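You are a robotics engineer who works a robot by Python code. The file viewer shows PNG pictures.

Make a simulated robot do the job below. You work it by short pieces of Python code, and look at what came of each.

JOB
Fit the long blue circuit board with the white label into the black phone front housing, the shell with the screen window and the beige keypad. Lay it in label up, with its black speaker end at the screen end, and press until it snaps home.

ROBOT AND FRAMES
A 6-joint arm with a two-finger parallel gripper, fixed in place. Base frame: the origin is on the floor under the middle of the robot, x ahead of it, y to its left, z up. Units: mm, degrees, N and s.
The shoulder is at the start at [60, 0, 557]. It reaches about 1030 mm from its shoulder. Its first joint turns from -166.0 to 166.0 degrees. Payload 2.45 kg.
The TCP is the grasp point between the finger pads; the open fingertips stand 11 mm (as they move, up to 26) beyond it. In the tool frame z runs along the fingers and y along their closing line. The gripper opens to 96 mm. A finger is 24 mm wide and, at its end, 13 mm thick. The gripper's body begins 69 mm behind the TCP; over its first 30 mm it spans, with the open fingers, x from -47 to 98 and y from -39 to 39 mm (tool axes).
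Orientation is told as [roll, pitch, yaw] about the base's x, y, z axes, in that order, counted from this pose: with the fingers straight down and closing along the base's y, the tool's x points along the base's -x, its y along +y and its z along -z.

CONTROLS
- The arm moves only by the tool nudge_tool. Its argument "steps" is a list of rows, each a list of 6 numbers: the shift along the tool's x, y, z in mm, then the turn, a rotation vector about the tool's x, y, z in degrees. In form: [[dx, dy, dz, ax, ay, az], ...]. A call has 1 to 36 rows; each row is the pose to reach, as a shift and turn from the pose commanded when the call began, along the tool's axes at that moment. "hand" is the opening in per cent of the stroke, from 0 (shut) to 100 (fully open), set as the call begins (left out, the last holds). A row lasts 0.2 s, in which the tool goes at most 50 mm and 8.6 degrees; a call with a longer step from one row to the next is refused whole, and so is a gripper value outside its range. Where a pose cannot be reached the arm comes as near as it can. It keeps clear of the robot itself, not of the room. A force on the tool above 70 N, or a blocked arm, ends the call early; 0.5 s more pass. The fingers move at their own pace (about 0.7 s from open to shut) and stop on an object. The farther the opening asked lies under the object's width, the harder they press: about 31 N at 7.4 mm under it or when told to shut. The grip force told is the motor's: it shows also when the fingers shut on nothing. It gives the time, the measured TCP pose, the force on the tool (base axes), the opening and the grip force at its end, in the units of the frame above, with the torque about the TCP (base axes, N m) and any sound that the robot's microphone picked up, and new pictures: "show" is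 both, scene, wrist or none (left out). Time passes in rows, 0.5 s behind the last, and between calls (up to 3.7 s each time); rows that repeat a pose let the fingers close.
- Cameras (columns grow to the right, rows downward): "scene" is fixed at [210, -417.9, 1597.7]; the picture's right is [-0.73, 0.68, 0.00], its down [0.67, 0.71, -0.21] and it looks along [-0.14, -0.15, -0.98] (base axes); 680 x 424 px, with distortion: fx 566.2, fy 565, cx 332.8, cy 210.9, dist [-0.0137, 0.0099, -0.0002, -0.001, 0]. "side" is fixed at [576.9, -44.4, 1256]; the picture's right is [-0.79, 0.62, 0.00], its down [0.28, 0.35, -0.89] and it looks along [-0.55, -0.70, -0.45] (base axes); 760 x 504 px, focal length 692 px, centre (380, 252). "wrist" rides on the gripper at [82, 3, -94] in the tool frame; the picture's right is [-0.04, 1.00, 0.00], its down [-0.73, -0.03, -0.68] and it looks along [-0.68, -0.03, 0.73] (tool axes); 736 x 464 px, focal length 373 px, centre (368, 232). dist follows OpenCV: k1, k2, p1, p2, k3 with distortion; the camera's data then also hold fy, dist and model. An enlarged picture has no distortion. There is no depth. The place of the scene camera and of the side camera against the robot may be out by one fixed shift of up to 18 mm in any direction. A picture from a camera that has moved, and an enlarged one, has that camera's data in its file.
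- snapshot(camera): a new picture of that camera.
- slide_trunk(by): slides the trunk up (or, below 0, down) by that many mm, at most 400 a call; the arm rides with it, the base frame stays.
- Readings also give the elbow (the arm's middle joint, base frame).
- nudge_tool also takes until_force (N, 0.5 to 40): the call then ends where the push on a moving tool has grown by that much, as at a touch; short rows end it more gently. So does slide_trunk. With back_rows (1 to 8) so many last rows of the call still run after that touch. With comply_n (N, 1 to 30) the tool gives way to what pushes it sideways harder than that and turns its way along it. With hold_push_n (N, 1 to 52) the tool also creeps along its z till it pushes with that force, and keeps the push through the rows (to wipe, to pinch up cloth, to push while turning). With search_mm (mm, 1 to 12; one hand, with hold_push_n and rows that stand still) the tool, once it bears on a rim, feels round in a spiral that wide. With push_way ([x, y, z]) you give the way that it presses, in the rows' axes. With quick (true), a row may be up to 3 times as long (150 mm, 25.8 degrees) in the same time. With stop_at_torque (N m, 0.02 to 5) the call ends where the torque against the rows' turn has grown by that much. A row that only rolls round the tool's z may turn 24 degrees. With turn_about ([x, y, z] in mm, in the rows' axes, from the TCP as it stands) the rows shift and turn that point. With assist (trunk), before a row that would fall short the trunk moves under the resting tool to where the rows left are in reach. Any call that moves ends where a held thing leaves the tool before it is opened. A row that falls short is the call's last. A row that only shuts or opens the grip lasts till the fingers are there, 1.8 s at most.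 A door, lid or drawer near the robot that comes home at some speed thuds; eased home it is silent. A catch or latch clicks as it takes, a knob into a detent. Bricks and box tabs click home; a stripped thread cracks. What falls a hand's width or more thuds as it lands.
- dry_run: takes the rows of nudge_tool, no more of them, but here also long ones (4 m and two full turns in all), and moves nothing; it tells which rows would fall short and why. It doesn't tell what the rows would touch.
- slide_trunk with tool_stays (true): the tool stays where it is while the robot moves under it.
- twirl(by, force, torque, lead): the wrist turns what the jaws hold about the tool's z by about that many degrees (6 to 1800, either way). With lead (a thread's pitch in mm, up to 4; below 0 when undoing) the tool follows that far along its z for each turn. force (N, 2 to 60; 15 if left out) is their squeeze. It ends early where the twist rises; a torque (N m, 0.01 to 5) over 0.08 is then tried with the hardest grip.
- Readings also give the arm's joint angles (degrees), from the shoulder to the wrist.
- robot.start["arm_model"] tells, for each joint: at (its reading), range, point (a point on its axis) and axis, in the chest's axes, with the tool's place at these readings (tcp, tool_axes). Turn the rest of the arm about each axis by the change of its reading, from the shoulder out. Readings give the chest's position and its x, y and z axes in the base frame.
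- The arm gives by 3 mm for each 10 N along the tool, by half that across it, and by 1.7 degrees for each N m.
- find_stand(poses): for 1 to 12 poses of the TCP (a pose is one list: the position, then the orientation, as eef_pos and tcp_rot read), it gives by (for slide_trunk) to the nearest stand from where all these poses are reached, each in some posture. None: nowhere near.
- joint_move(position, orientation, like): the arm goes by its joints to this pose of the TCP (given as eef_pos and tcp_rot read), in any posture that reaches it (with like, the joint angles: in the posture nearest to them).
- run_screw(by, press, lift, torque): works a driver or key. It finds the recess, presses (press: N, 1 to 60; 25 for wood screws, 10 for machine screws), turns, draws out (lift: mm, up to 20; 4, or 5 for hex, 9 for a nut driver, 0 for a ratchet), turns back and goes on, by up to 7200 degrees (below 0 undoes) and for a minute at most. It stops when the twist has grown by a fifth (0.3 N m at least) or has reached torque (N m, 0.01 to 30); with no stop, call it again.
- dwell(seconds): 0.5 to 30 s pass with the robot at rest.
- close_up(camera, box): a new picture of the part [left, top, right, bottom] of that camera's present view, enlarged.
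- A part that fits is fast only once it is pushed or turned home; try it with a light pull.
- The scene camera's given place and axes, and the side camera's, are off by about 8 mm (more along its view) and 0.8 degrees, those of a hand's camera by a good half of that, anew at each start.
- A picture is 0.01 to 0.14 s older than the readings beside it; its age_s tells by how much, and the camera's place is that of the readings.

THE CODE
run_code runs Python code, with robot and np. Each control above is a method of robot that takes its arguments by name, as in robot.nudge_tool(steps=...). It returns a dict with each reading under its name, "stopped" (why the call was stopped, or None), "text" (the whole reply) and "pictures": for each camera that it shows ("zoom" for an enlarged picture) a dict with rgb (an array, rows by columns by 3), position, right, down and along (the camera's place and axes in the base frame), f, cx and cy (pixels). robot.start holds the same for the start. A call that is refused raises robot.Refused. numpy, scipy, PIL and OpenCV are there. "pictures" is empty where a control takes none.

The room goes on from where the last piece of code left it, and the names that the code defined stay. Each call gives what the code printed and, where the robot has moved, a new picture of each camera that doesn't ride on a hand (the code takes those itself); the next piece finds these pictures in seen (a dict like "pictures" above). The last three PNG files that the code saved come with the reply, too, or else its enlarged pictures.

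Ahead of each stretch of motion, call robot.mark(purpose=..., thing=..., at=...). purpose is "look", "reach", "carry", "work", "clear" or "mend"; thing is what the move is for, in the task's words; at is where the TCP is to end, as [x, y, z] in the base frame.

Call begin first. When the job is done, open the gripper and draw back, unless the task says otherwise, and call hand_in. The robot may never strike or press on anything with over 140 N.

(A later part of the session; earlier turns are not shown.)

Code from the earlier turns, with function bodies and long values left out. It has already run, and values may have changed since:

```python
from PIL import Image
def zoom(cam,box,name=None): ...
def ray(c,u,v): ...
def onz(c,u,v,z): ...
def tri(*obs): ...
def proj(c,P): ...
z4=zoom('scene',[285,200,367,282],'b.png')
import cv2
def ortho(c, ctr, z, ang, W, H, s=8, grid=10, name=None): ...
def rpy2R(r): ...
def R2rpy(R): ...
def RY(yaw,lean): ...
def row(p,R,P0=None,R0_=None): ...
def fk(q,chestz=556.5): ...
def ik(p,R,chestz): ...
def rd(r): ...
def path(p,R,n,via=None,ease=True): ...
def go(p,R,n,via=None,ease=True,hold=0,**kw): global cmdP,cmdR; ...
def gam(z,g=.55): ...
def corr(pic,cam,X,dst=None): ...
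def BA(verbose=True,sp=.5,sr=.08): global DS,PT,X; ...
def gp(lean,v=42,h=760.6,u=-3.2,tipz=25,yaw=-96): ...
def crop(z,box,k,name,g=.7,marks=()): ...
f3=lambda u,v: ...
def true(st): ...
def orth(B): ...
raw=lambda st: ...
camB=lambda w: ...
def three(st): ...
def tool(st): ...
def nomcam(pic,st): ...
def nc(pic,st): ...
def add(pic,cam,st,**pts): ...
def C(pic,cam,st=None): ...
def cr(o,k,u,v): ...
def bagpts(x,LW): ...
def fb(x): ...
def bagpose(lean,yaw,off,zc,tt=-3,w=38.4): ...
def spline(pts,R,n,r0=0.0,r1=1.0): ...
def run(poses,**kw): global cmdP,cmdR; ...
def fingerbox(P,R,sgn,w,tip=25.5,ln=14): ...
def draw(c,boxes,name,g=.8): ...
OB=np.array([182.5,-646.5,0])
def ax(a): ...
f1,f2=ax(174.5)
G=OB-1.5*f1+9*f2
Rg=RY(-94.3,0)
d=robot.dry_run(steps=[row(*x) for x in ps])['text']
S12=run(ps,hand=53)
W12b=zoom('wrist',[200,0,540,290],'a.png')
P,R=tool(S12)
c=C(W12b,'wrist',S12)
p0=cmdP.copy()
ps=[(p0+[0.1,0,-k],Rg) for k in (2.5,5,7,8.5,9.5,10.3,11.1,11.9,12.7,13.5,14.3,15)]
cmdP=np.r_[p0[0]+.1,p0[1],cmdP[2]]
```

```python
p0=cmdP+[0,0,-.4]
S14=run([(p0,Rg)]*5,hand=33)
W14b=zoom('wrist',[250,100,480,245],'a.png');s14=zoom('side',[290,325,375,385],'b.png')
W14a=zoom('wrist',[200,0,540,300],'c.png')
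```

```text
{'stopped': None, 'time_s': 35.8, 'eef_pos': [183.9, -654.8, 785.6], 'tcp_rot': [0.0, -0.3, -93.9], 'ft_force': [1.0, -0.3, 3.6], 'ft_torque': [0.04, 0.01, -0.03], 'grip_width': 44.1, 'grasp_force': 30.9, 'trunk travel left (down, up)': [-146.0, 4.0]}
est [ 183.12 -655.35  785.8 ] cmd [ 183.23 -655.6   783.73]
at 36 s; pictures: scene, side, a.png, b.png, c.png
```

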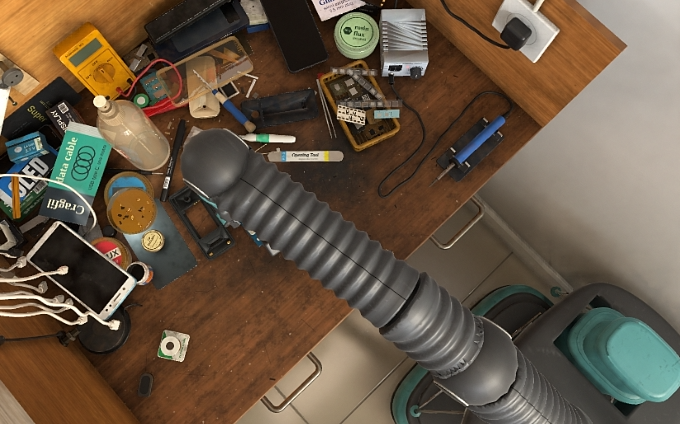

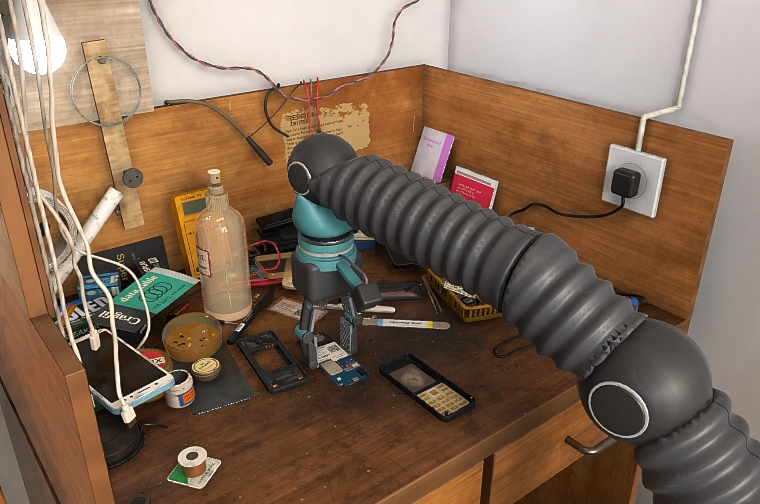

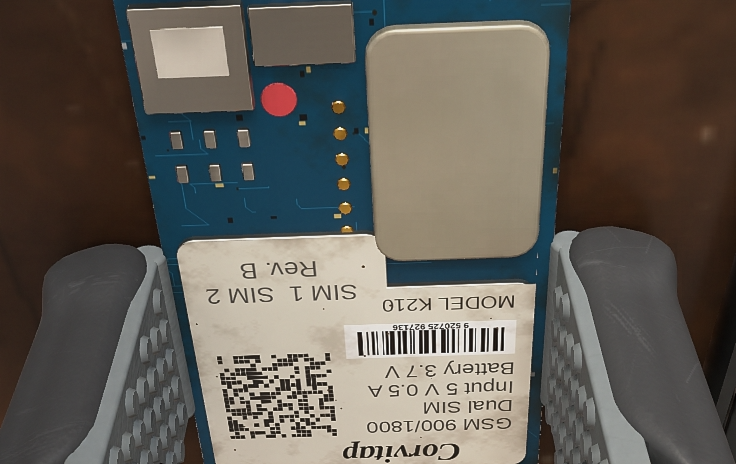

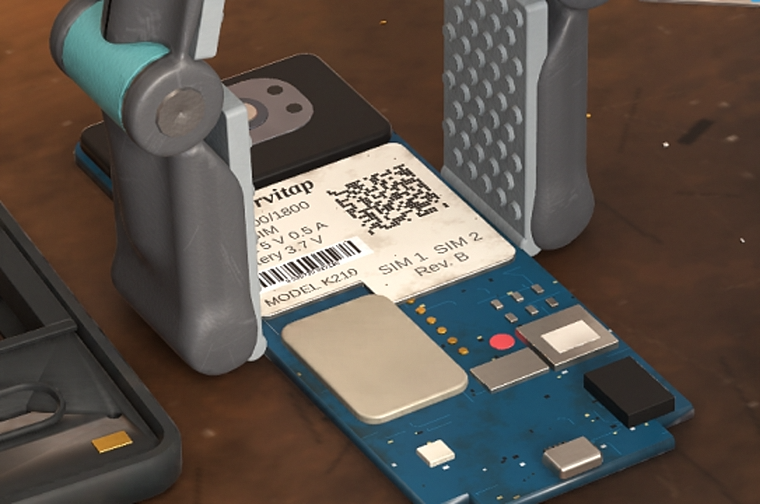

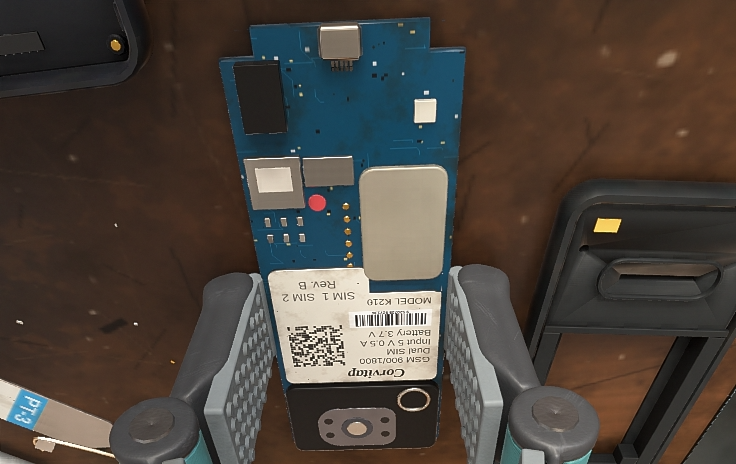

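```python
robot.mark(purpose='carry',thing='blue circuit board',at=[130.4,-542.6,795.])
S15=run(spline([cmdP+[0,0,12],cmdP+[-1,3,21]],Rg,7))
W15a=zoom('wrist',[200,0,540,300],'a.png');s15=zoom('side',[275,305,395,392],'b.png')
```

```text
{'stopped': None, 'time_s': 37.4, 'eef_pos': [182.3, -652.9, 804.8], 'tcp_rot': [0.0, -0.3, -93.9], 'ft_force': [0.6, 0.0, -0.9], 'ft_torque': [0.0, -0.02, 0.0], 'grip_width': 44.1, 'grasp_force': 31.2, 'trunk travel left (down, up)': [-146.0, 4.0]}
est [ 181.88 -652.68  804.13] cmd [ 182.23 -652.6   804.73]
at 37 s; pictures: scene, side, a.png, b.png
```

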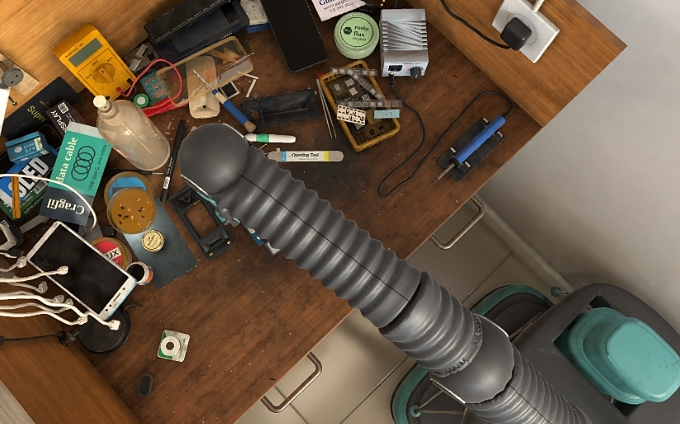

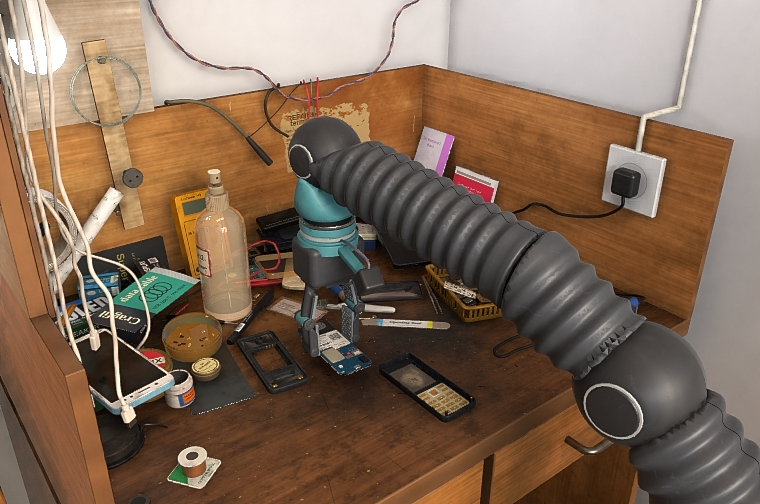

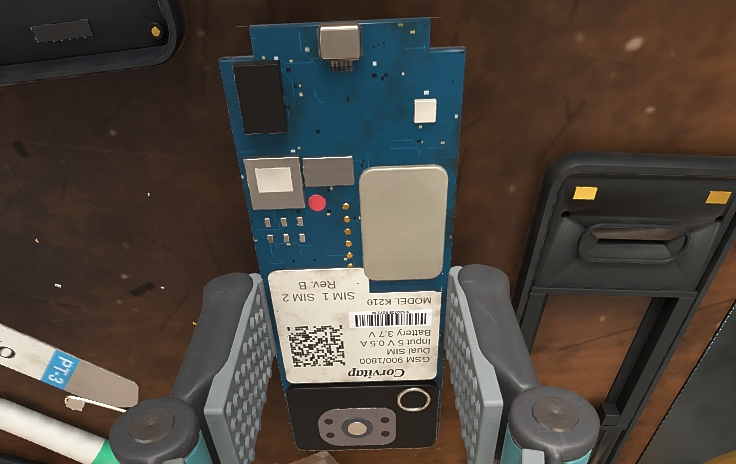

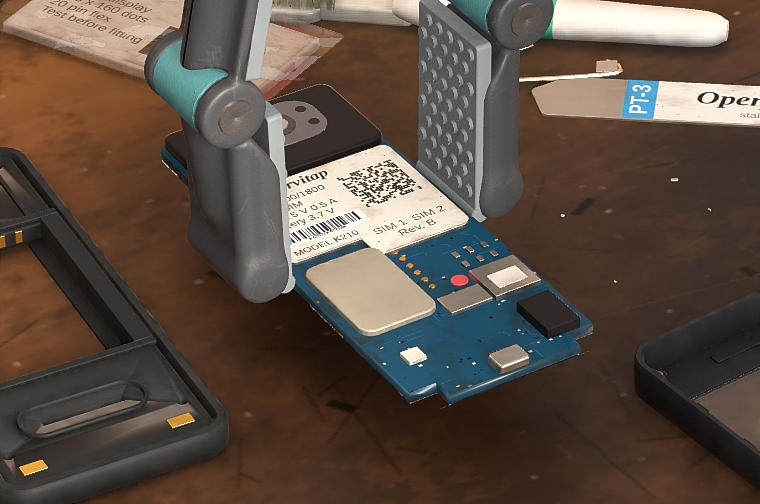

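```python
Rh=RY(-90.15,0);H=np.array([130.35,-542.6,801.])
S16=run(spline([(cmdP+H)/2+[0,0,7],H],Rh,10))
W16a=zoom('wrist',[200,0,540,300],'a.png');s16=zoom('side',[365,335,490,428],'b.png');W16t=zoom('wrist',[270,0,460,110],'c.png')
```

```text
{'stopped': None, 'time_s': 39.9, 'eef_pos': [129.4, -542.0, 800.7], 'tcp_rot': [0.1, 0.0, -90.2], 'ft_force': [0.4, -0.4, 0.0], 'ft_torque': [0.02, -0.01, 0.01], 'grip_width': 44.1, 'grasp_force': 31.1, 'trunk travel left (down, up)': [-146.0, 4.0]}
est [ 129.58 -541.98  801.  ] cmd [ 130.35 -542.6   801.  ]
at 40 s; pictures: scene, side, a.png, b.png, c.png
```

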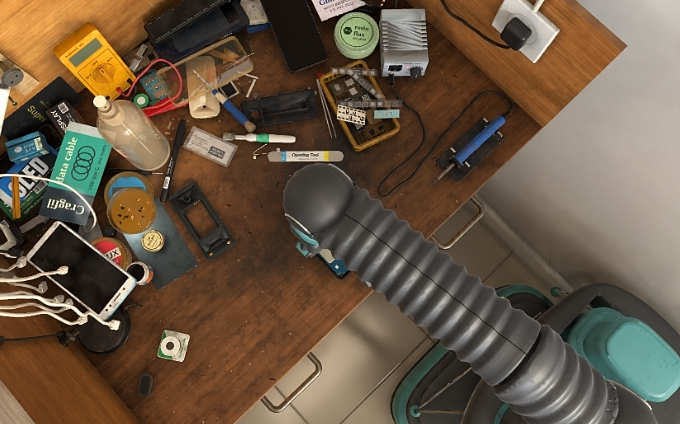

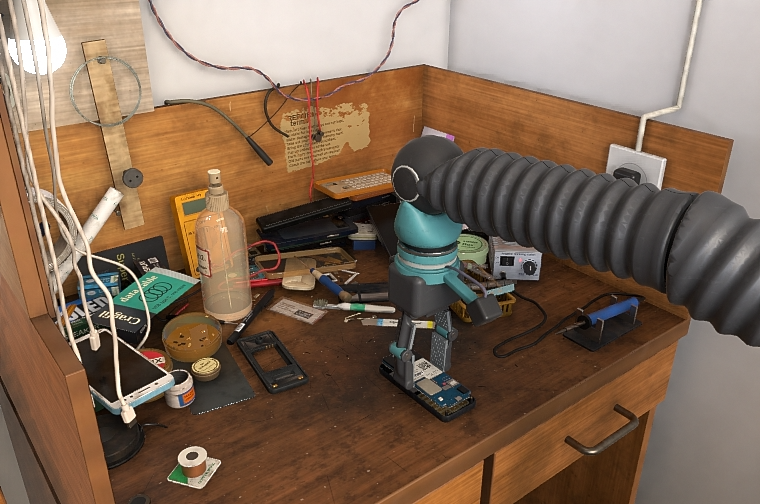

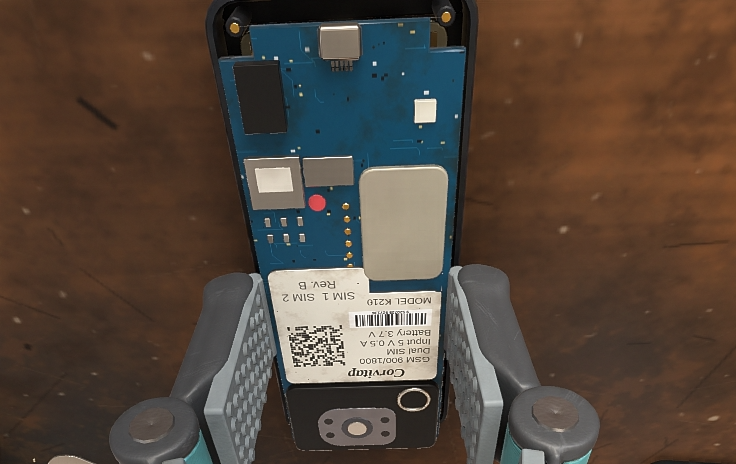

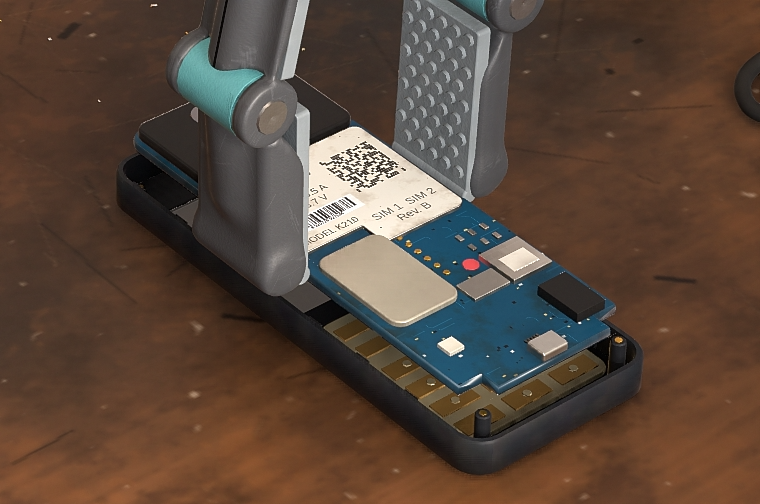

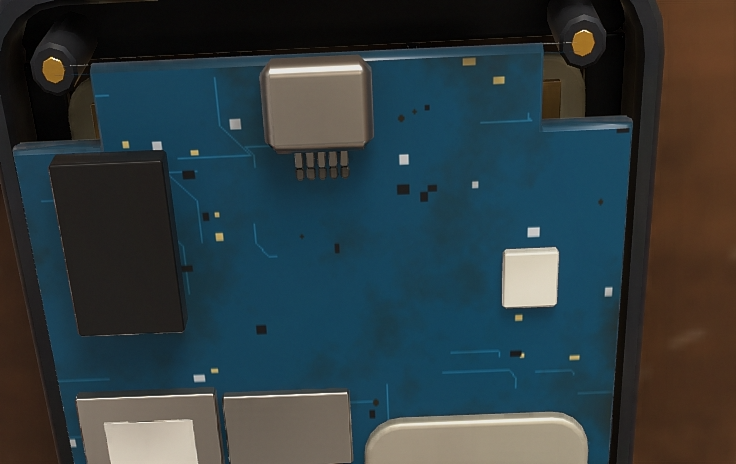

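```python
add(W16t,'wrist',S16,hC=(53,69.5),hD=(583.5,42))
add(W16a,'wrist',S16,m1=(97,112))
# board features as tool-frame points
for pic,st in((W14a,S14),(W15a,S15),(W16a,S16)): add(pic,'wrist',st,Tred=(317,203),Tled=(425,111.5),Tsim=(272.5,180))
add(s14,'side',S14,Tred=(502.5,342),Tled=(436,451),Tsim=(574,334.5))
add(s15,'side',S15,Tred=(459.5,280.5),Tled=(413,354),Tsim=(510,275))
add(s16,'side',S16,Tred=(471,264.5),Tled=(449.5,343),Tsim=(521,259))
add(W14a,'wrist',S14,hA=(116,45),g2=(608,225.5));add(W15a,'wrist',S15,hA=(156,31.5),g2=(585,193))
PT.update(Tred=np.array([31,-6,22.7]),Tled=np.array([49,15,21.7]),Tsim=np.array([38,-14,21]))
BA(verbose=False,sp=.8,sr=.08)
for n in ('Tred','Tled','Tsim','hA','hB','hC','hD','red','led','sim'): print(n,PT[n])
P,R=true(S16);print(P,R2rpy(R));zb_=(P+R@PT['Tred'])[2];print('board top',zb_)
c=C(W16t,'wrist',S16)
for n,uv in dict(shL=(14,154),shR=(632,126),inL=(103,150),inR=(541,131),tabL=(91,70),tabR=(543,51)).items(): print(n,onz(c,*uv,zb_))
c=C(W16a,'wrist',S16);c['rgb']=gam(W16a,.5)
Image.fromarray(np.hstack([ortho(c,[130.35,-535],z,179.86,64,130,s=8) for z in (zb_,770)])).save('a.png')
c=C(s16,'side');c['rgb']=gam(s16,.5);c4=C(z4,'scene');c4['rgb']=gam(z4)
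Image.fromarray(np.hstack([ortho(c,[130.35,-535],zb_,179.86,64,130,s=8),ortho(c4,[130.35,-535],770,179.86,64,130,s=8)])).save('b.png')
```

```text
res side fboss [2.24 1.3 ]
  res side Tmf [-0.3  -2.07]
cost 38.55849950386854 226
{'scene': array([ -1.42,  -1.61, -13.31,   0.22,  -0.28,   0.23]), 'side': array([ 0.08,  1.82,  4.38,  0.42,  0.07, -0.15]), 'wrist': array([ 0.93, -7.03, -0.65,  0.12,  0.1 ,  0.17]), 'shift': array([ 0.18, -6.83,  6.55])}
[array([-0.13, -0.2 , -0.01,  0.02,  0.03,  0.05]), array([-0.13, -0.14,  0.04, -0.01, -0.01, -0.02]), array([-0.05, -0.02,  0.1 , -0.  , -0.  , -0.  ]), array([-0.07, -0.32, -0.55, -0.01,  0.02,  0.  ]), array([-0.13,  0.09,  0.32,  0.01, -0.03,  0.  ]), array([-0.31,  0.13,  0.03,  0.  , -0.01, -0.01]), array([ 0.41,  0.21, -0.49, -0.  , -0.01,  0.  ]), array([ 0.09,  0.2 , -0.1 , -0.  ,  0.01,  0.  ]), array([ 0.31,  0.09,  0.59,  0.  , -0.01, -0.01])]
Tred [29.73 -7.05 23.73]
Tled [47.87 15.07 22.62]
Tsim [ 36.07 -15.33  21.97]
hA [ 148.85 -591.22  762.86]
hB [ 111.   -591.23  762.46]
hC [ 111.17 -479.87  771.38]
hD [ 149.18 -479.86  771.43]
red [ 186.12 -683.29  762.56]
led [ 209.66 -667.99  762.99]
sim [ 178.8  -676.07  764.29]
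[ 129.99 -541.77  800.51] [  0.15  -0.03 -90.19]
board top 776.7498687849873
shL [ 108.45 -483.87  776.75]
shR [ 152.23 -484.1   776.75]
inL [ 114.81 -483.9   776.75]
inR [ 145.84 -484.12  776.75]
tabL [ 114.87 -478.85  776.75]
tabR [ 145.83 -479.13  776.75]
at 40 s; pictures: a.png, b.png
```

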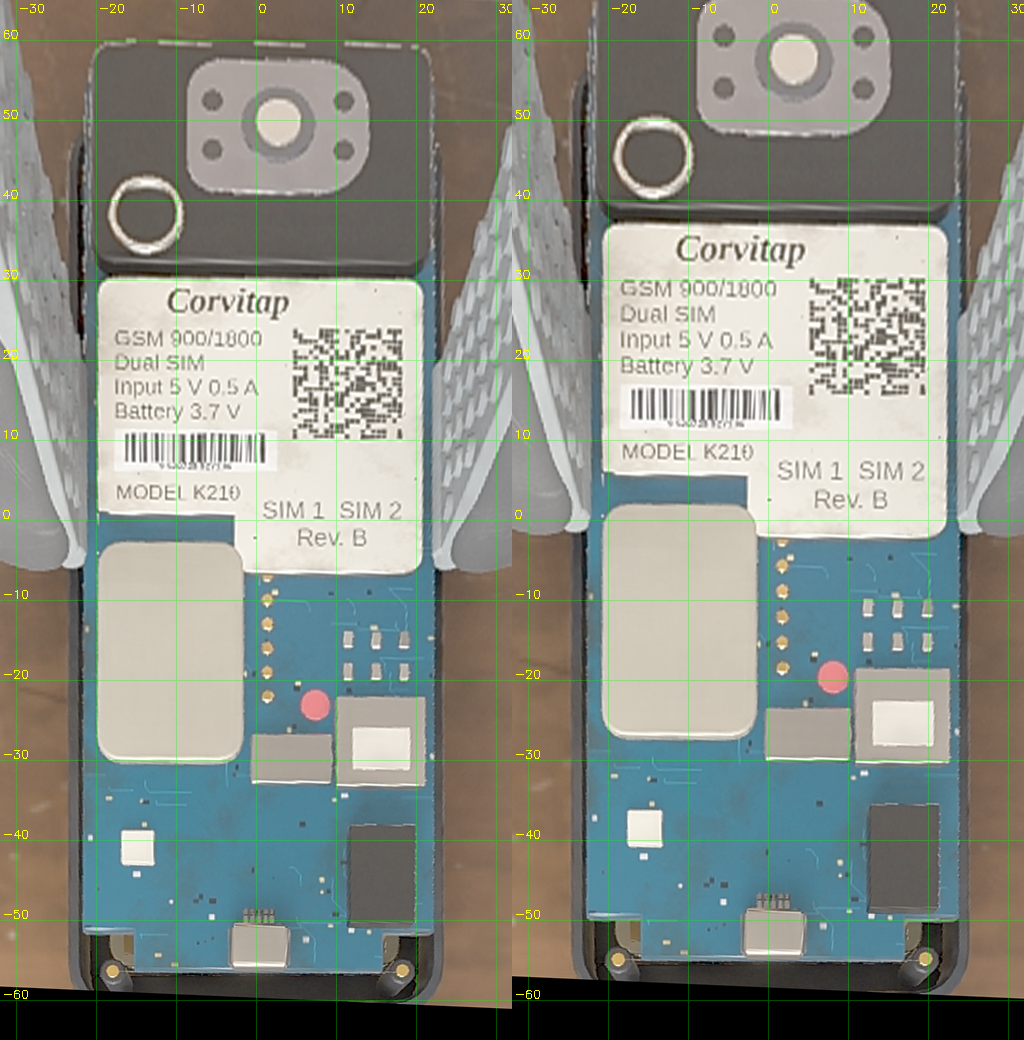

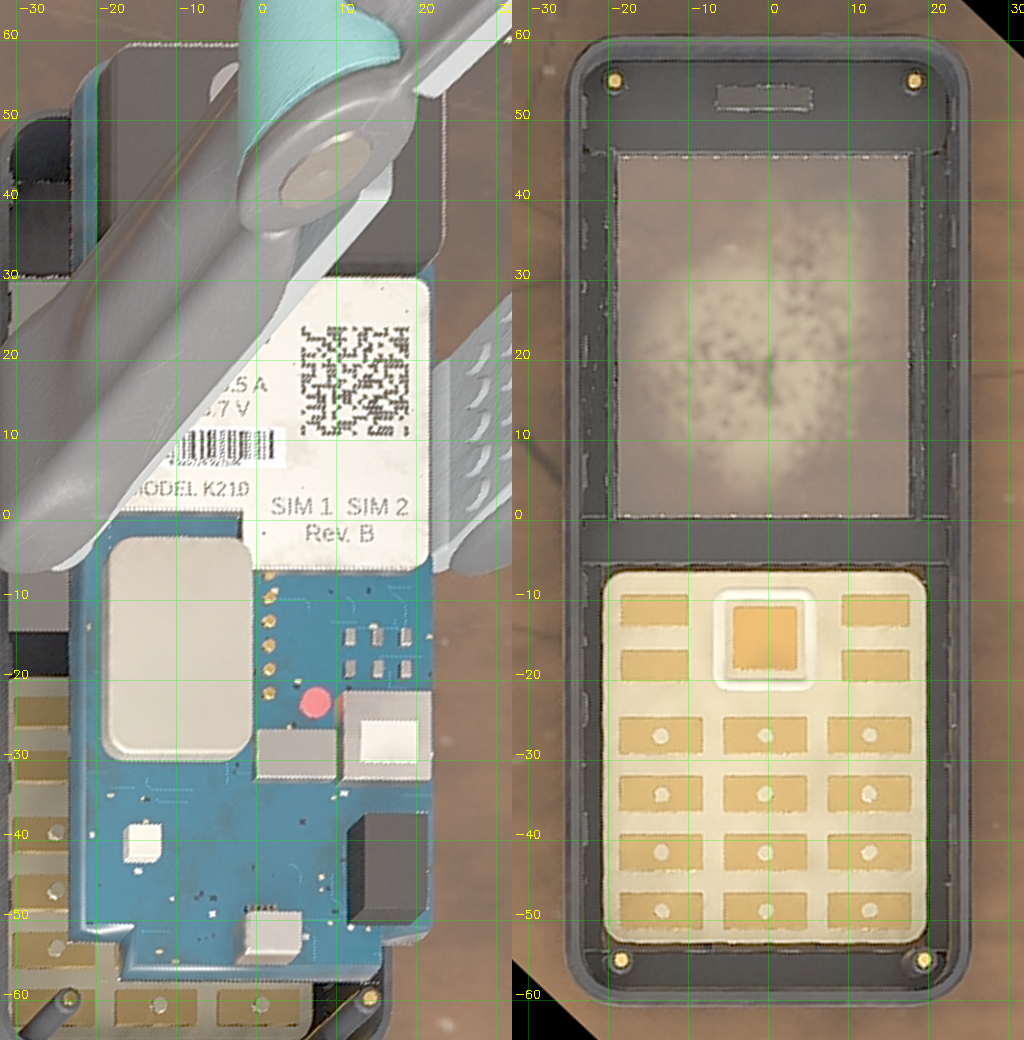

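```python
p0=cmdP.copy()
ps=[(p0+[0,0.3,-k],Rh) for k in (1.2,2.4,3.3,4.0,4.7,5.4,6.1,6.8,7.5,8.2,8.9)]
S17=run(ps,until_force=2.5);cmdP=np.r_[p0[0],p0[1]+.3,cmdP[2]];cmdR=Rh
W17a=zoom('wrist',[200,0,540,300]);Image.fromarray(gam(W17a,.6)).save('a.png');s17=zoom('side',[365,335,490,428]);Image.fromarray(gam(s17,.7)).save('b.png');W17t=zoom('wrist',[265,0,465,110]);Image.fromarray(gam(W17t,.6)).save('c.png')
```

```text
{'stopped': "stopped in row 11: the force on the tool changed by as much as was asked; the commanded pose now lies on the row's line, as far along as the tool got", 'time_s': 42.6, 'eef_pos': [131.3, -541.0, 794.3], 'tcp_rot': [0.1, 0.0, -90.2], 'ft_force': [0.6, 1.0, 0.3], 'ft_torque': [0.03, 0.02, 0.03], 'grip_width': 44.1, 'grasp_force': 30.8, 'trunk travel left (down, up)': [-146.0, 4.0]}
time_s: 42.6
eef_pos: [131.3, -541.0, 794.3]
tcp_rot: [0.1, 0.0, -90.2]
ft_force: [0.6, 1.0, 0.3]
ft_torque: [0.03, 0.02, 0.03]
grip_width: 44.1
grasp_force: 30.8
joint angles: [82.6, 17.1, 0.0, 76.1, 0.1, 86.8, 7.6]
elbow: [83.6, -158.1, 998.6]
joints allow a turn about the tool's z of: [160.0, -180.0]
trunk travel left (down, up): [-146.0, 4.0]
chest position: [-0.1, -0.8, 611.3]
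chest axes: [[1.0, 0.0, 0.0], [0.0, 1.0, 0.0001], [0.0, -0.0001, 1.0]]
stopped in row 11: the force on the tool changed by as much as was asked; the commanded pose now lies on the row's line, as far along as the tool got
est [ 130.25 -541.49  794.16] cmd [ 130.25 -541.49  794.16]
at 43 s; pictures: scene, side, a.png, b.png, c.png
```

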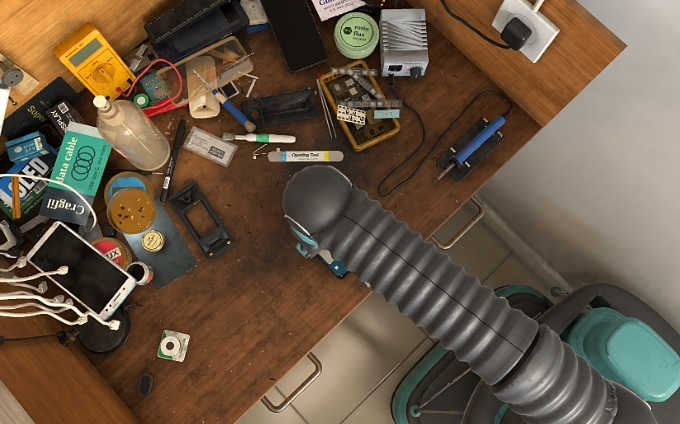

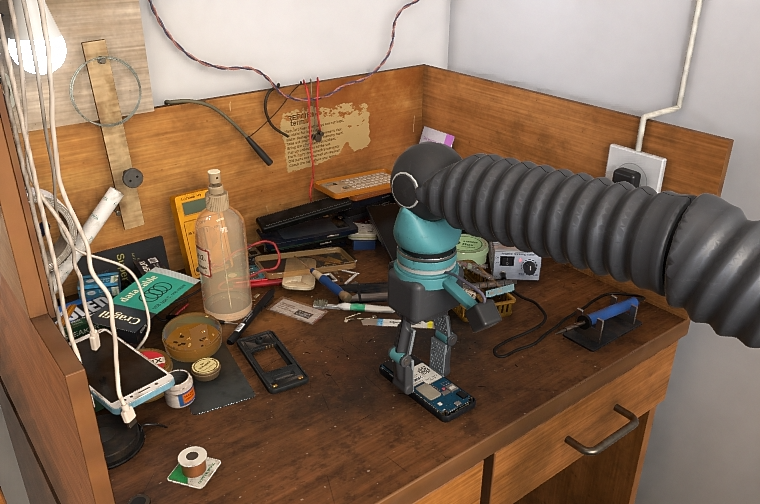

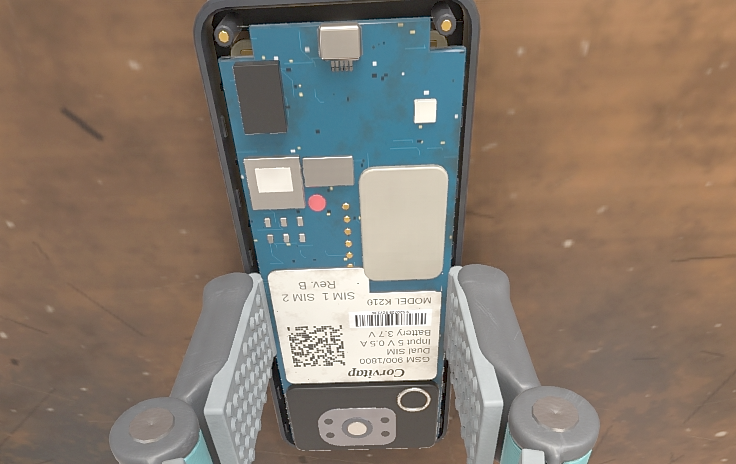

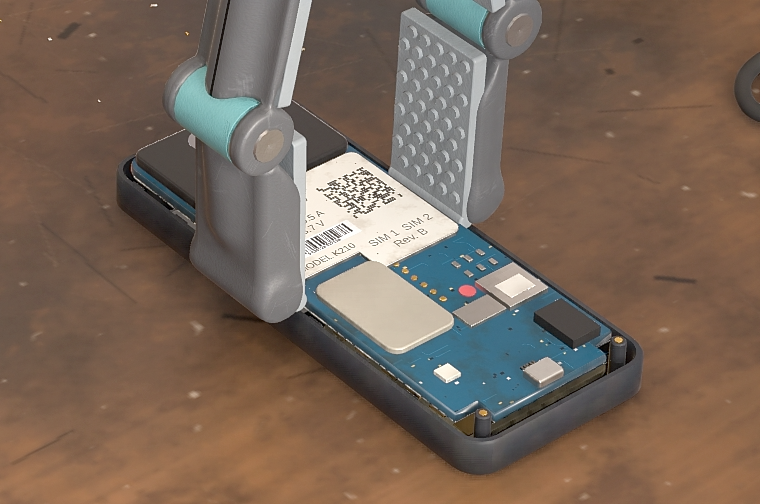

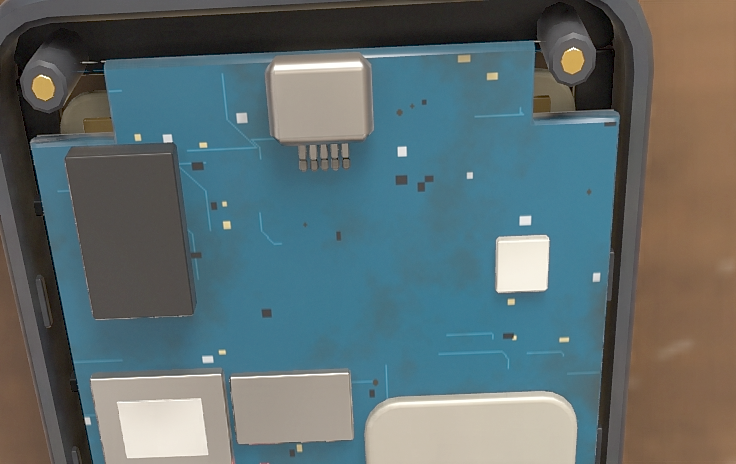

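```python
def prof(pic,st,zs=(770.6,768.9),name='a.png'):
    c=C(pic,'wrist',st);c['rgb']=gam(pic,.5)
    Image.fromarray(np.hstack([ortho(c,[130.1,-535],z,179.86,64,130,s=8) for z in zs])).save(name)
prof(W17a,S17)
c=C(W17t,'wrist',S17)
print([onz(c,*p,771.4) for p in((42.5,87),(572,61))])
for n,uv in dict(shL=(31,147),shR=(619,121),tabL=(105,67),tabR=(534,49)).items(): print(n,onz(c,*uv,770.6))
W17s=zoom('wrist',[305,225,435,305]);Image.fromarray(gam(W17s,.5)).save('b.png')
```

```text
[array([ 110.53, -479.46,  771.4 ]), array([ 148.66, -479.53,  771.4 ])]
shL [ 108.65 -483.6   770.6 ]
shR [ 152.44 -483.83  770.6 ]
tabL [ 115.12 -478.57  770.6 ]
tabR [ 146.   -478.83  770.6 ]
at 43 s; pictures: a.png, b.png
```

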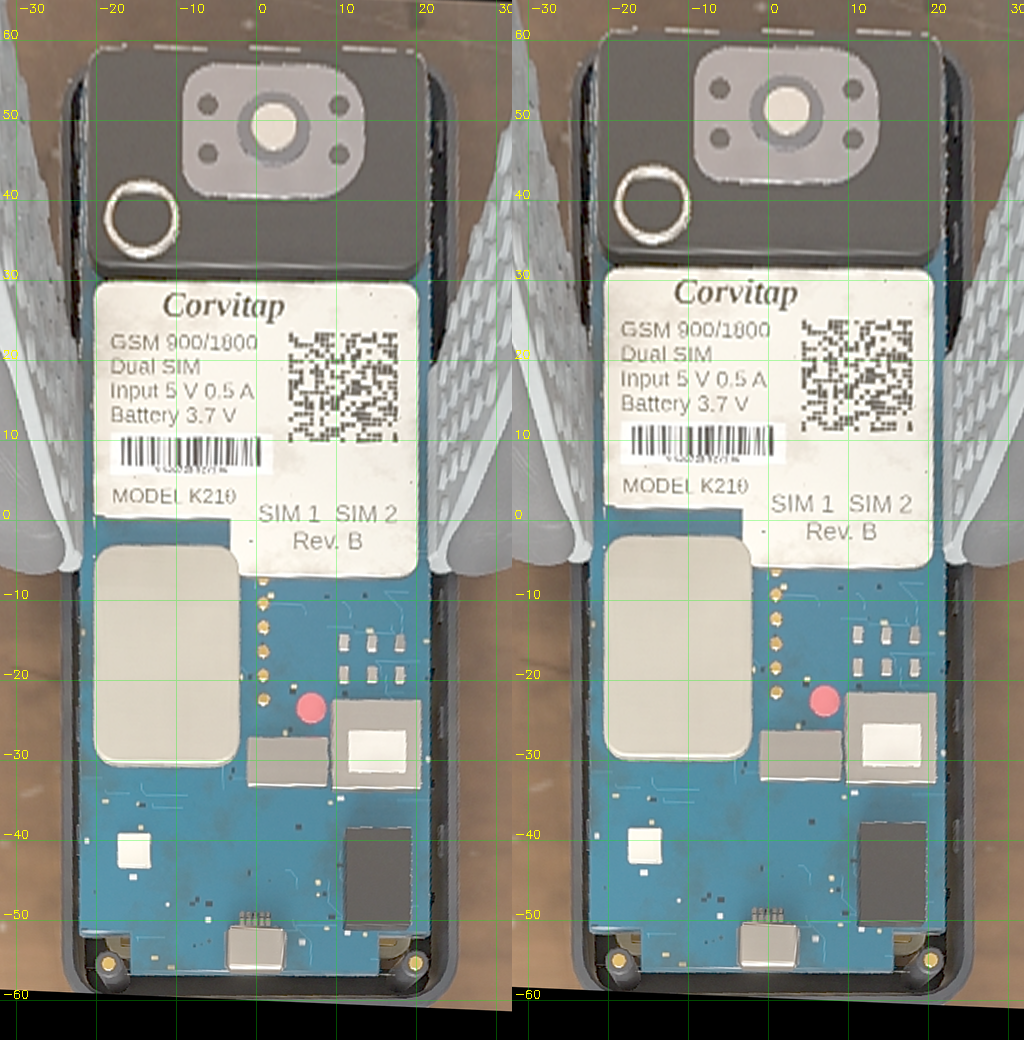

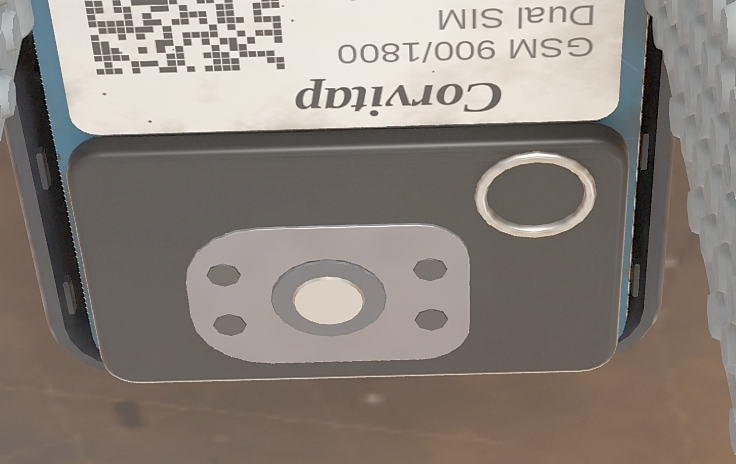

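```python
S18=run([(cmdP+[-.7,0,.4],Rh)])
W18t=zoom('wrist',[265,0,465,110]);Image.fromarray(gam(W18t,.6)).save('a.png')
W18s=zoom('wrist',[305,225,435,305]);Image.fromarray(gam(W18s,.5)).save('b.png')
```

```text
{'stopped': None, 'time_s': 43.1, 'eef_pos': [129.1, -542.6, 793.9], 'tcp_rot': [0.1, 0.0, -90.2], 'ft_force': [-0.6, 0.7, -0.2], 'ft_torque': [-0.01, -0.01, 0.03], 'grip_width': 44.1, 'grasp_force': 31.1, 'trunk travel left (down, up)': [-146.0, 4.0]}
est [ 128.99 -543.11  794.26] cmd [ 129.65 -542.3   794.56]
at 43 s; pictures: scene, side, a.png, b.png
```

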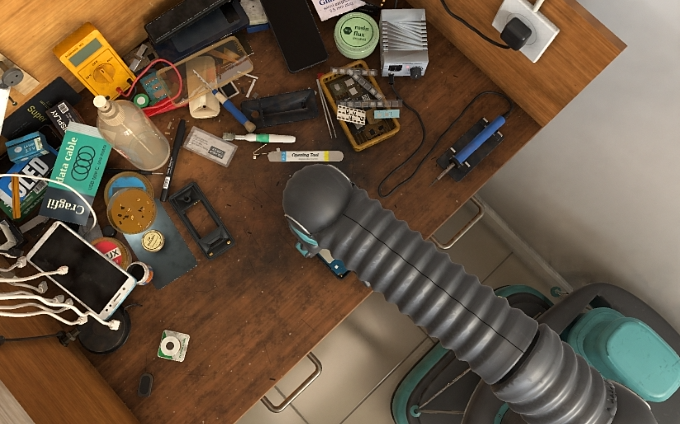

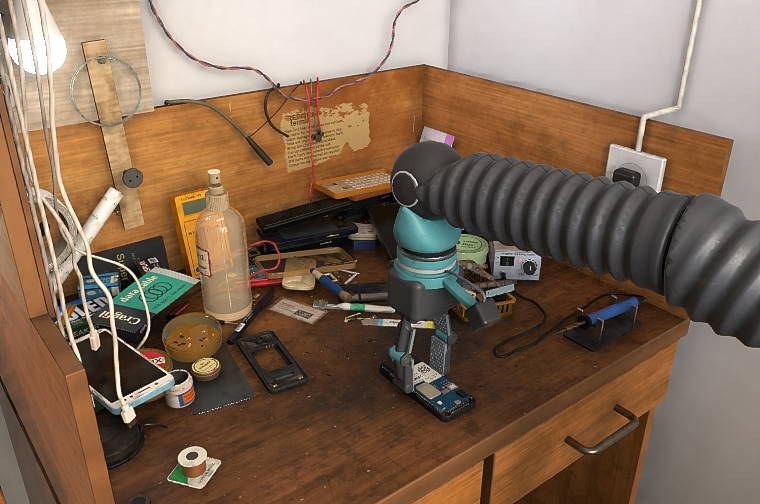

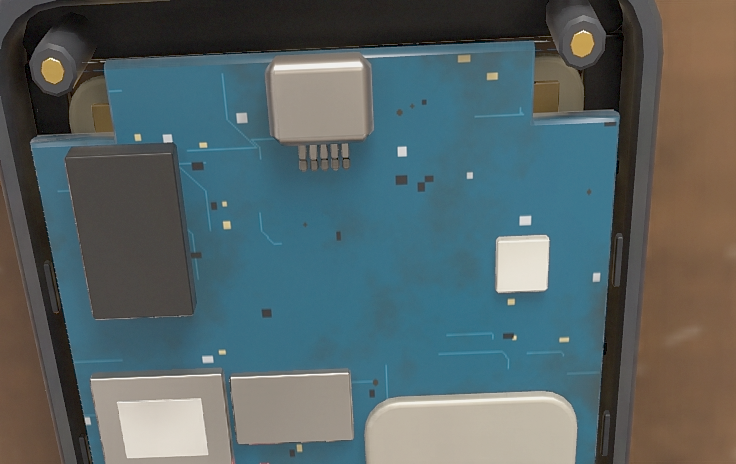

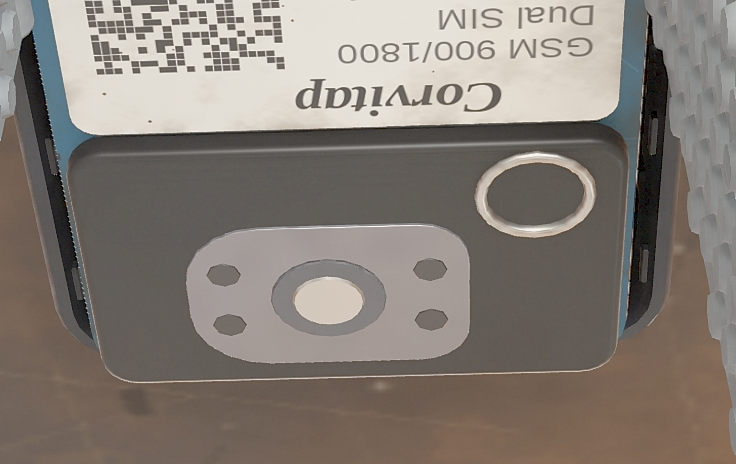

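```python
def gold(pic,box):
    im=pic['rgb'].astype(float)[box[1]:box[3],box[0]:box[2]]
    m=((im[...,0]>130)&(im[...,0]-im[...,2]>80)).astype(np.uint8)
    n,l,st,ce=cv2.connectedComponentsWithStats(m);k=1+np.argmax(st[1:,4]);return ce[k]+box[:2]
def rel(pic,st):
    c=C(pic,'wrist',st);g=[gold(pic,b) for b in([10,20,95,115],[540,0,620,95])]
    b=np.mean([onz(c,*p,771.4) for p in g],0);sh=np.mean([onz(c,*p,770.7) for p in((31,147),(619,121))],0)
    print(g,'shoulder - posts',(sh-b)[:2])
rel(W17t,S17);rel(W18t,S18)
S19=run([(cmdP+[0,1.2,0],Rh)])
W19t=zoom('wrist',[265,0,465,110]);Image.fromarray(gam(W19t,.6)).save('a.png')
W19s=zoom('wrist',[305,225,435,305]);Image.fromarray(gam(W19s,.5)).save('b.png');rel(W19t,S19)
```

```text
[array([42.72, 87.47]), array([572.24,  60.85])] shoulder - posts [ 0.94 -4.18]
[array([52.03, 70.7 ]), array([581.93,  43.67])] shoulder - posts [ 0.17 -5.23]
{'stopped': None, 'time_s': 43.5, 'eef_pos': [129.2, -541.3, 794.3], 'tcp_rot': [0.1, 0.0, -90.2], 'ft_force': [0.8, 0.5, -0.2], 'ft_torque': [-0.03, 0.02, 0.03], 'grip_width': 44.1, 'grasp_force': 30.5, 'trunk travel left (down, up)': [-146.0, 4.0]}
est [ 128.83 -541.46  793.93] cmd [ 129.65 -541.1   794.56]
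[array([57.39, 91.83]), array([583.56,  65.33])] shoulder - posts [ 0.02 -3.84]
at 44 s; pictures: scene, side, a.png, b.png
```

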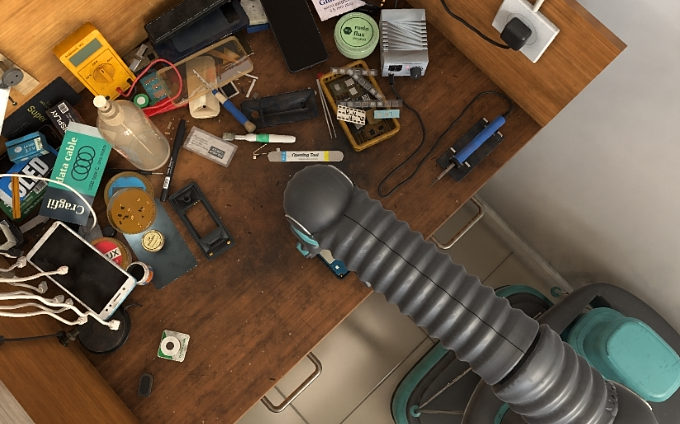

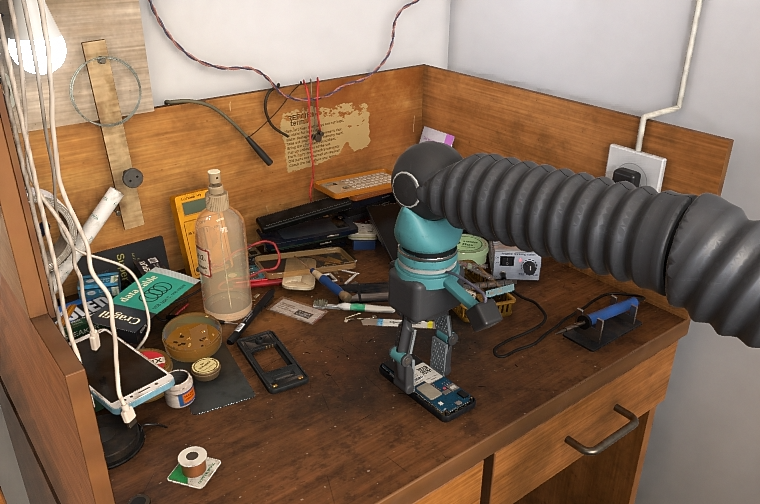

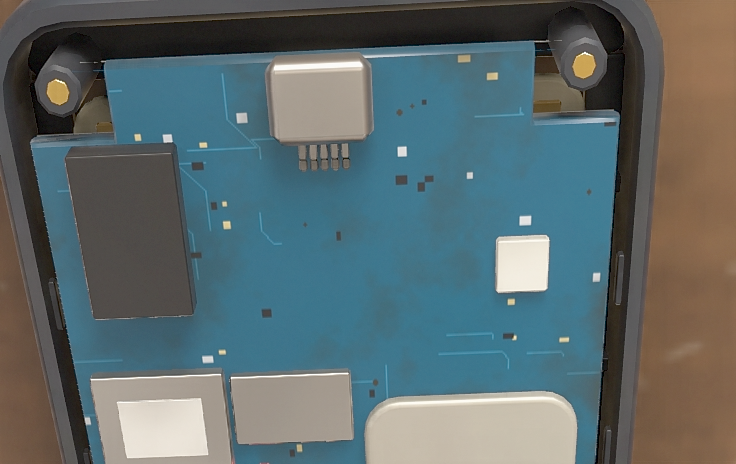

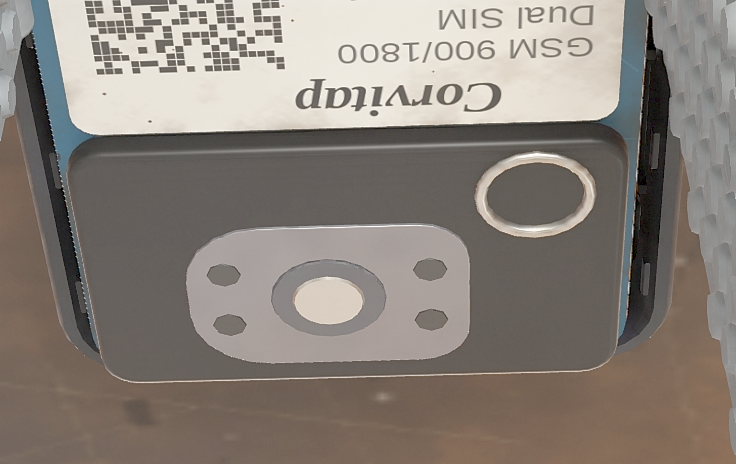

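```python
S20=run([(cmdP,Rh)]*2,hand=52);print(S20['text'])
W20a=zoom('wrist',[200,0,540,300]);Image.fromarray(gam(W20a,.6)).save('a.png');s20=zoom('side',[365,335,490,428]);Image.fromarray(gam(s20,.7)).save('b.png');W20t=zoom('wrist',[265,0,465,110]);Image.fromarray(gam(W20t,.6)).save('c.png')
```

```text
{'stopped': None, 'time_s': 44.3, 'eef_pos': [129.2, -541.5, 794.2], 'tcp_rot': [0.1, 0.0, -90.2], 'ft_force': [-0.1, -1.0, -0.8], 'ft_torque': [-0.02, 0.01, -0.02], 'grip_width': 50.4, 'grasp_force': 0.1, 'trunk travel left (down, up)': [-146.0, 4.0]}
est [ 128.83 -541.57  793.84] cmd [ 129.65 -541.1   794.56]
time_s: 44.3
eef_pos: [129.2, -541.5, 794.2]
tcp_rot: [0.1, 0.0, -90.2]
ft_force: [-0.1, -1.0, -0.8]
mean force: [0.13, 0.36, -0.1]
ft_torque: [-0.02, 0.01, -0.02]
grip_width: 50.4
grasp_force: 0.1
joint angles: [82.7, 17.0, 0.0, 76.2, 0.1, 86.8, 7.5]
elbow: [79.7, -158.2, 997.0]
joints allow a turn about the tool's z of: [160.0, -180.0]
trunk travel left (down, up): [-146.0, 4.0]
chest position: [-0.1, -0.8, 611.3]
chest axes: [[1.0, 0.0, 0.0], [0.0, 1.0, 0.0002], [0.0, -0.0002, 1.0]]
at 44 s; pictures: scene, side, a.png, b.png, c.png
```

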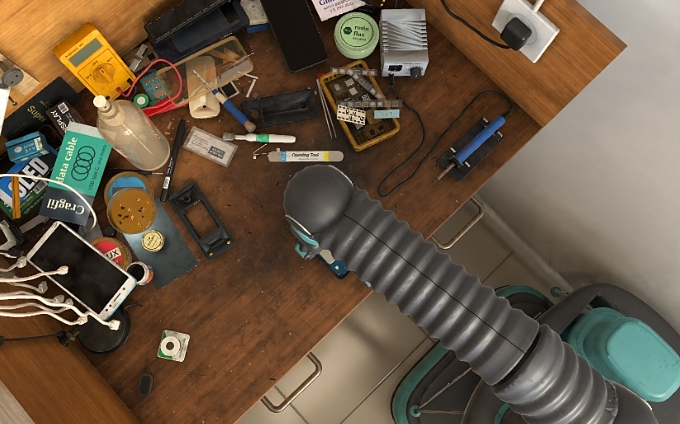

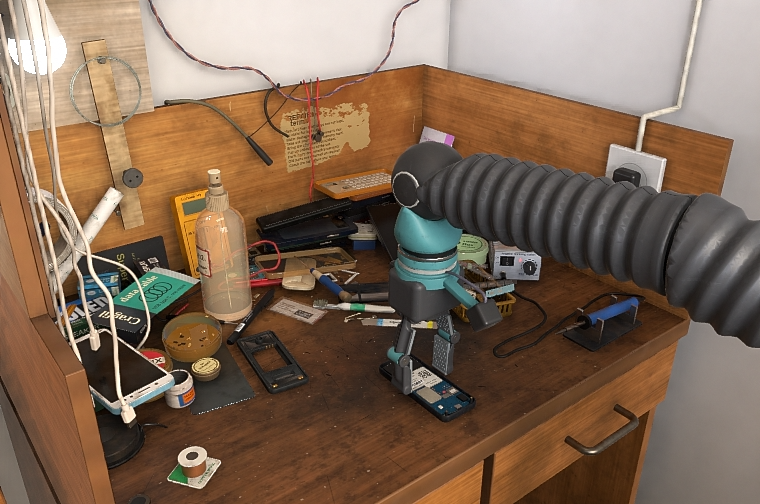

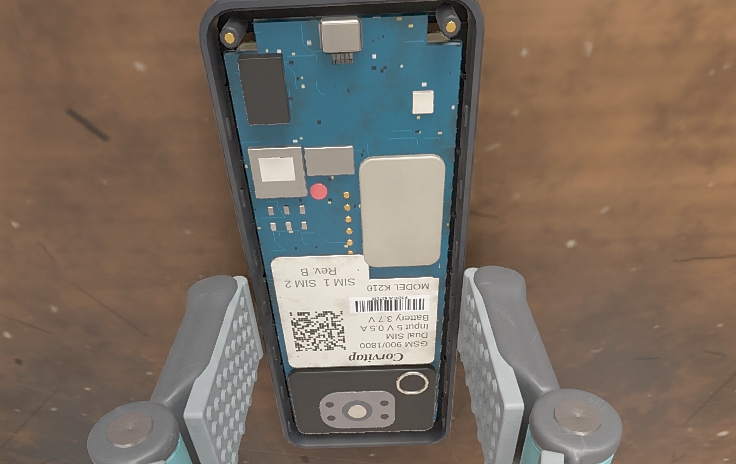

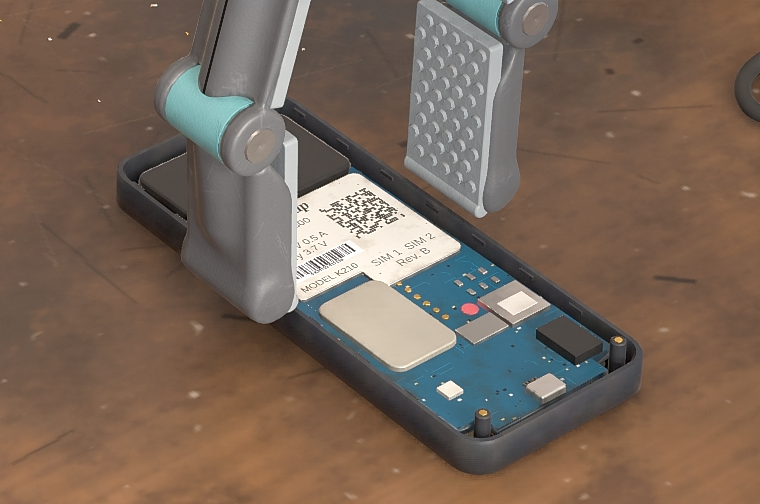

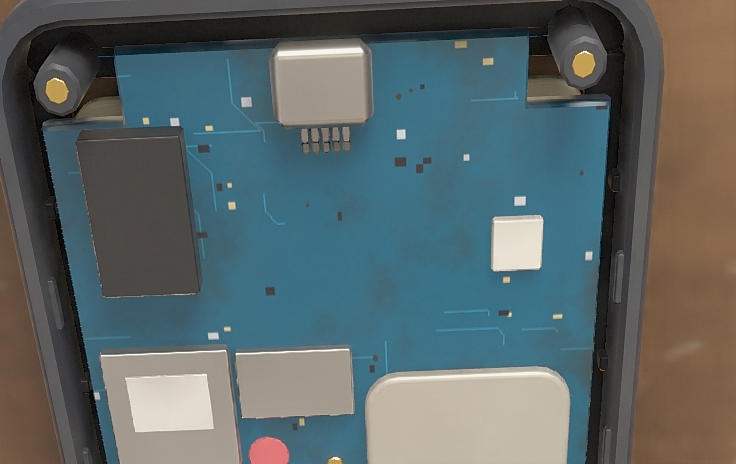

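```python
cw=C(W20a,'wrist',S20);cs_=C(s20,'side')
print('red',tri((cw,318.5,191),(cs_,470,309)),'post',tri((cw,228.5,37.5),(cs_,619,340.5)))
robot.mark(purpose='work',thing='blue circuit board',at=[130.,-544.,789.])
p0=np.array([130.,-544.,797.])
ps=[(cmdP+[.1,-1,2.2],Rh),(p0,Rh),(p0-[0,0,1],Rh)]+[(p0-[0,0,k],Rh) for k in np.arange(2.5,16.1,.9)]
S21=run(ps,hand=0,until_force=20);print(S21['text'] if not S21['stopped'] else '')
s21=zoom('side',[365,335,490,428]);Image.fromarray(gam(s21,.7)).save('b.png');W21t=zoom('wrist',[265,0,465,110]);Image.fromarray(gam(W21t,.6)).save('c.png')
```

```text
red (array([ 122.02, -512.26,  764.36]), [np.float64(0.2842716923154104), np.float64(0.2842716923154925)]) post (array([ 110.08, -480.18,  770.38]), [np.float64(0.3918712249743542), np.float64(0.3918712249743719)])
{'stopped': "stopped in row 19: the force on the tool changed by as much as was asked; the commanded pose now lies on the row's line, as far along as the tool got", 'time_s': 48.6, 'eef_pos': [129.5, -543.1, 792.3], 'tcp_rot': [0.0, -0.4, -90.2], 'ft_force': [-1.4, -1.2, 4.9], 'ft_torque': [0.0, -0.01, 0.01], 'grip_width': 0.0, 'grasp_force': 24.8, 'trunk travel left (down, up)': [-146.0, 4.0]}
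time_s: 48.6
eef_pos: [129.5, -543.1, 792.3]
tcp_rot: [0.0, -0.4, -90.2]
ft_force: [-1.4, -1.2, 4.9]
ft_torque: [0.0, -0.01, 0.01]
grip_width: 0.0
grasp_force: 24.8
joint angles: [82.7, 17.0, 0.0, 76.4, 0.0, 86.2, 7.5]
elbow: [79.7, -158.2, 997.0]
joints allow a turn about the tool's z of: [160.0, -180.0]
trunk travel left (down, up): [-146.0, 4.0]
chest position: [-0.1, -0.8, 611.2]
chest axes: [[1.0, 0.0, 0.0001], [0.0, 1.0, 0.0], [-0.0001, 0.0, 1.0]]
heard: snap
stopped in row 19: the force on the tool changed by as much as was asked; the commanded pose now lies on the row's line, as far along as the tool got
est [ 129.32 -542.99  792.28] cmd [ 129.32 -542.99  792.28]
at 49 s; pictures: scene, side, b.png, c.png
```

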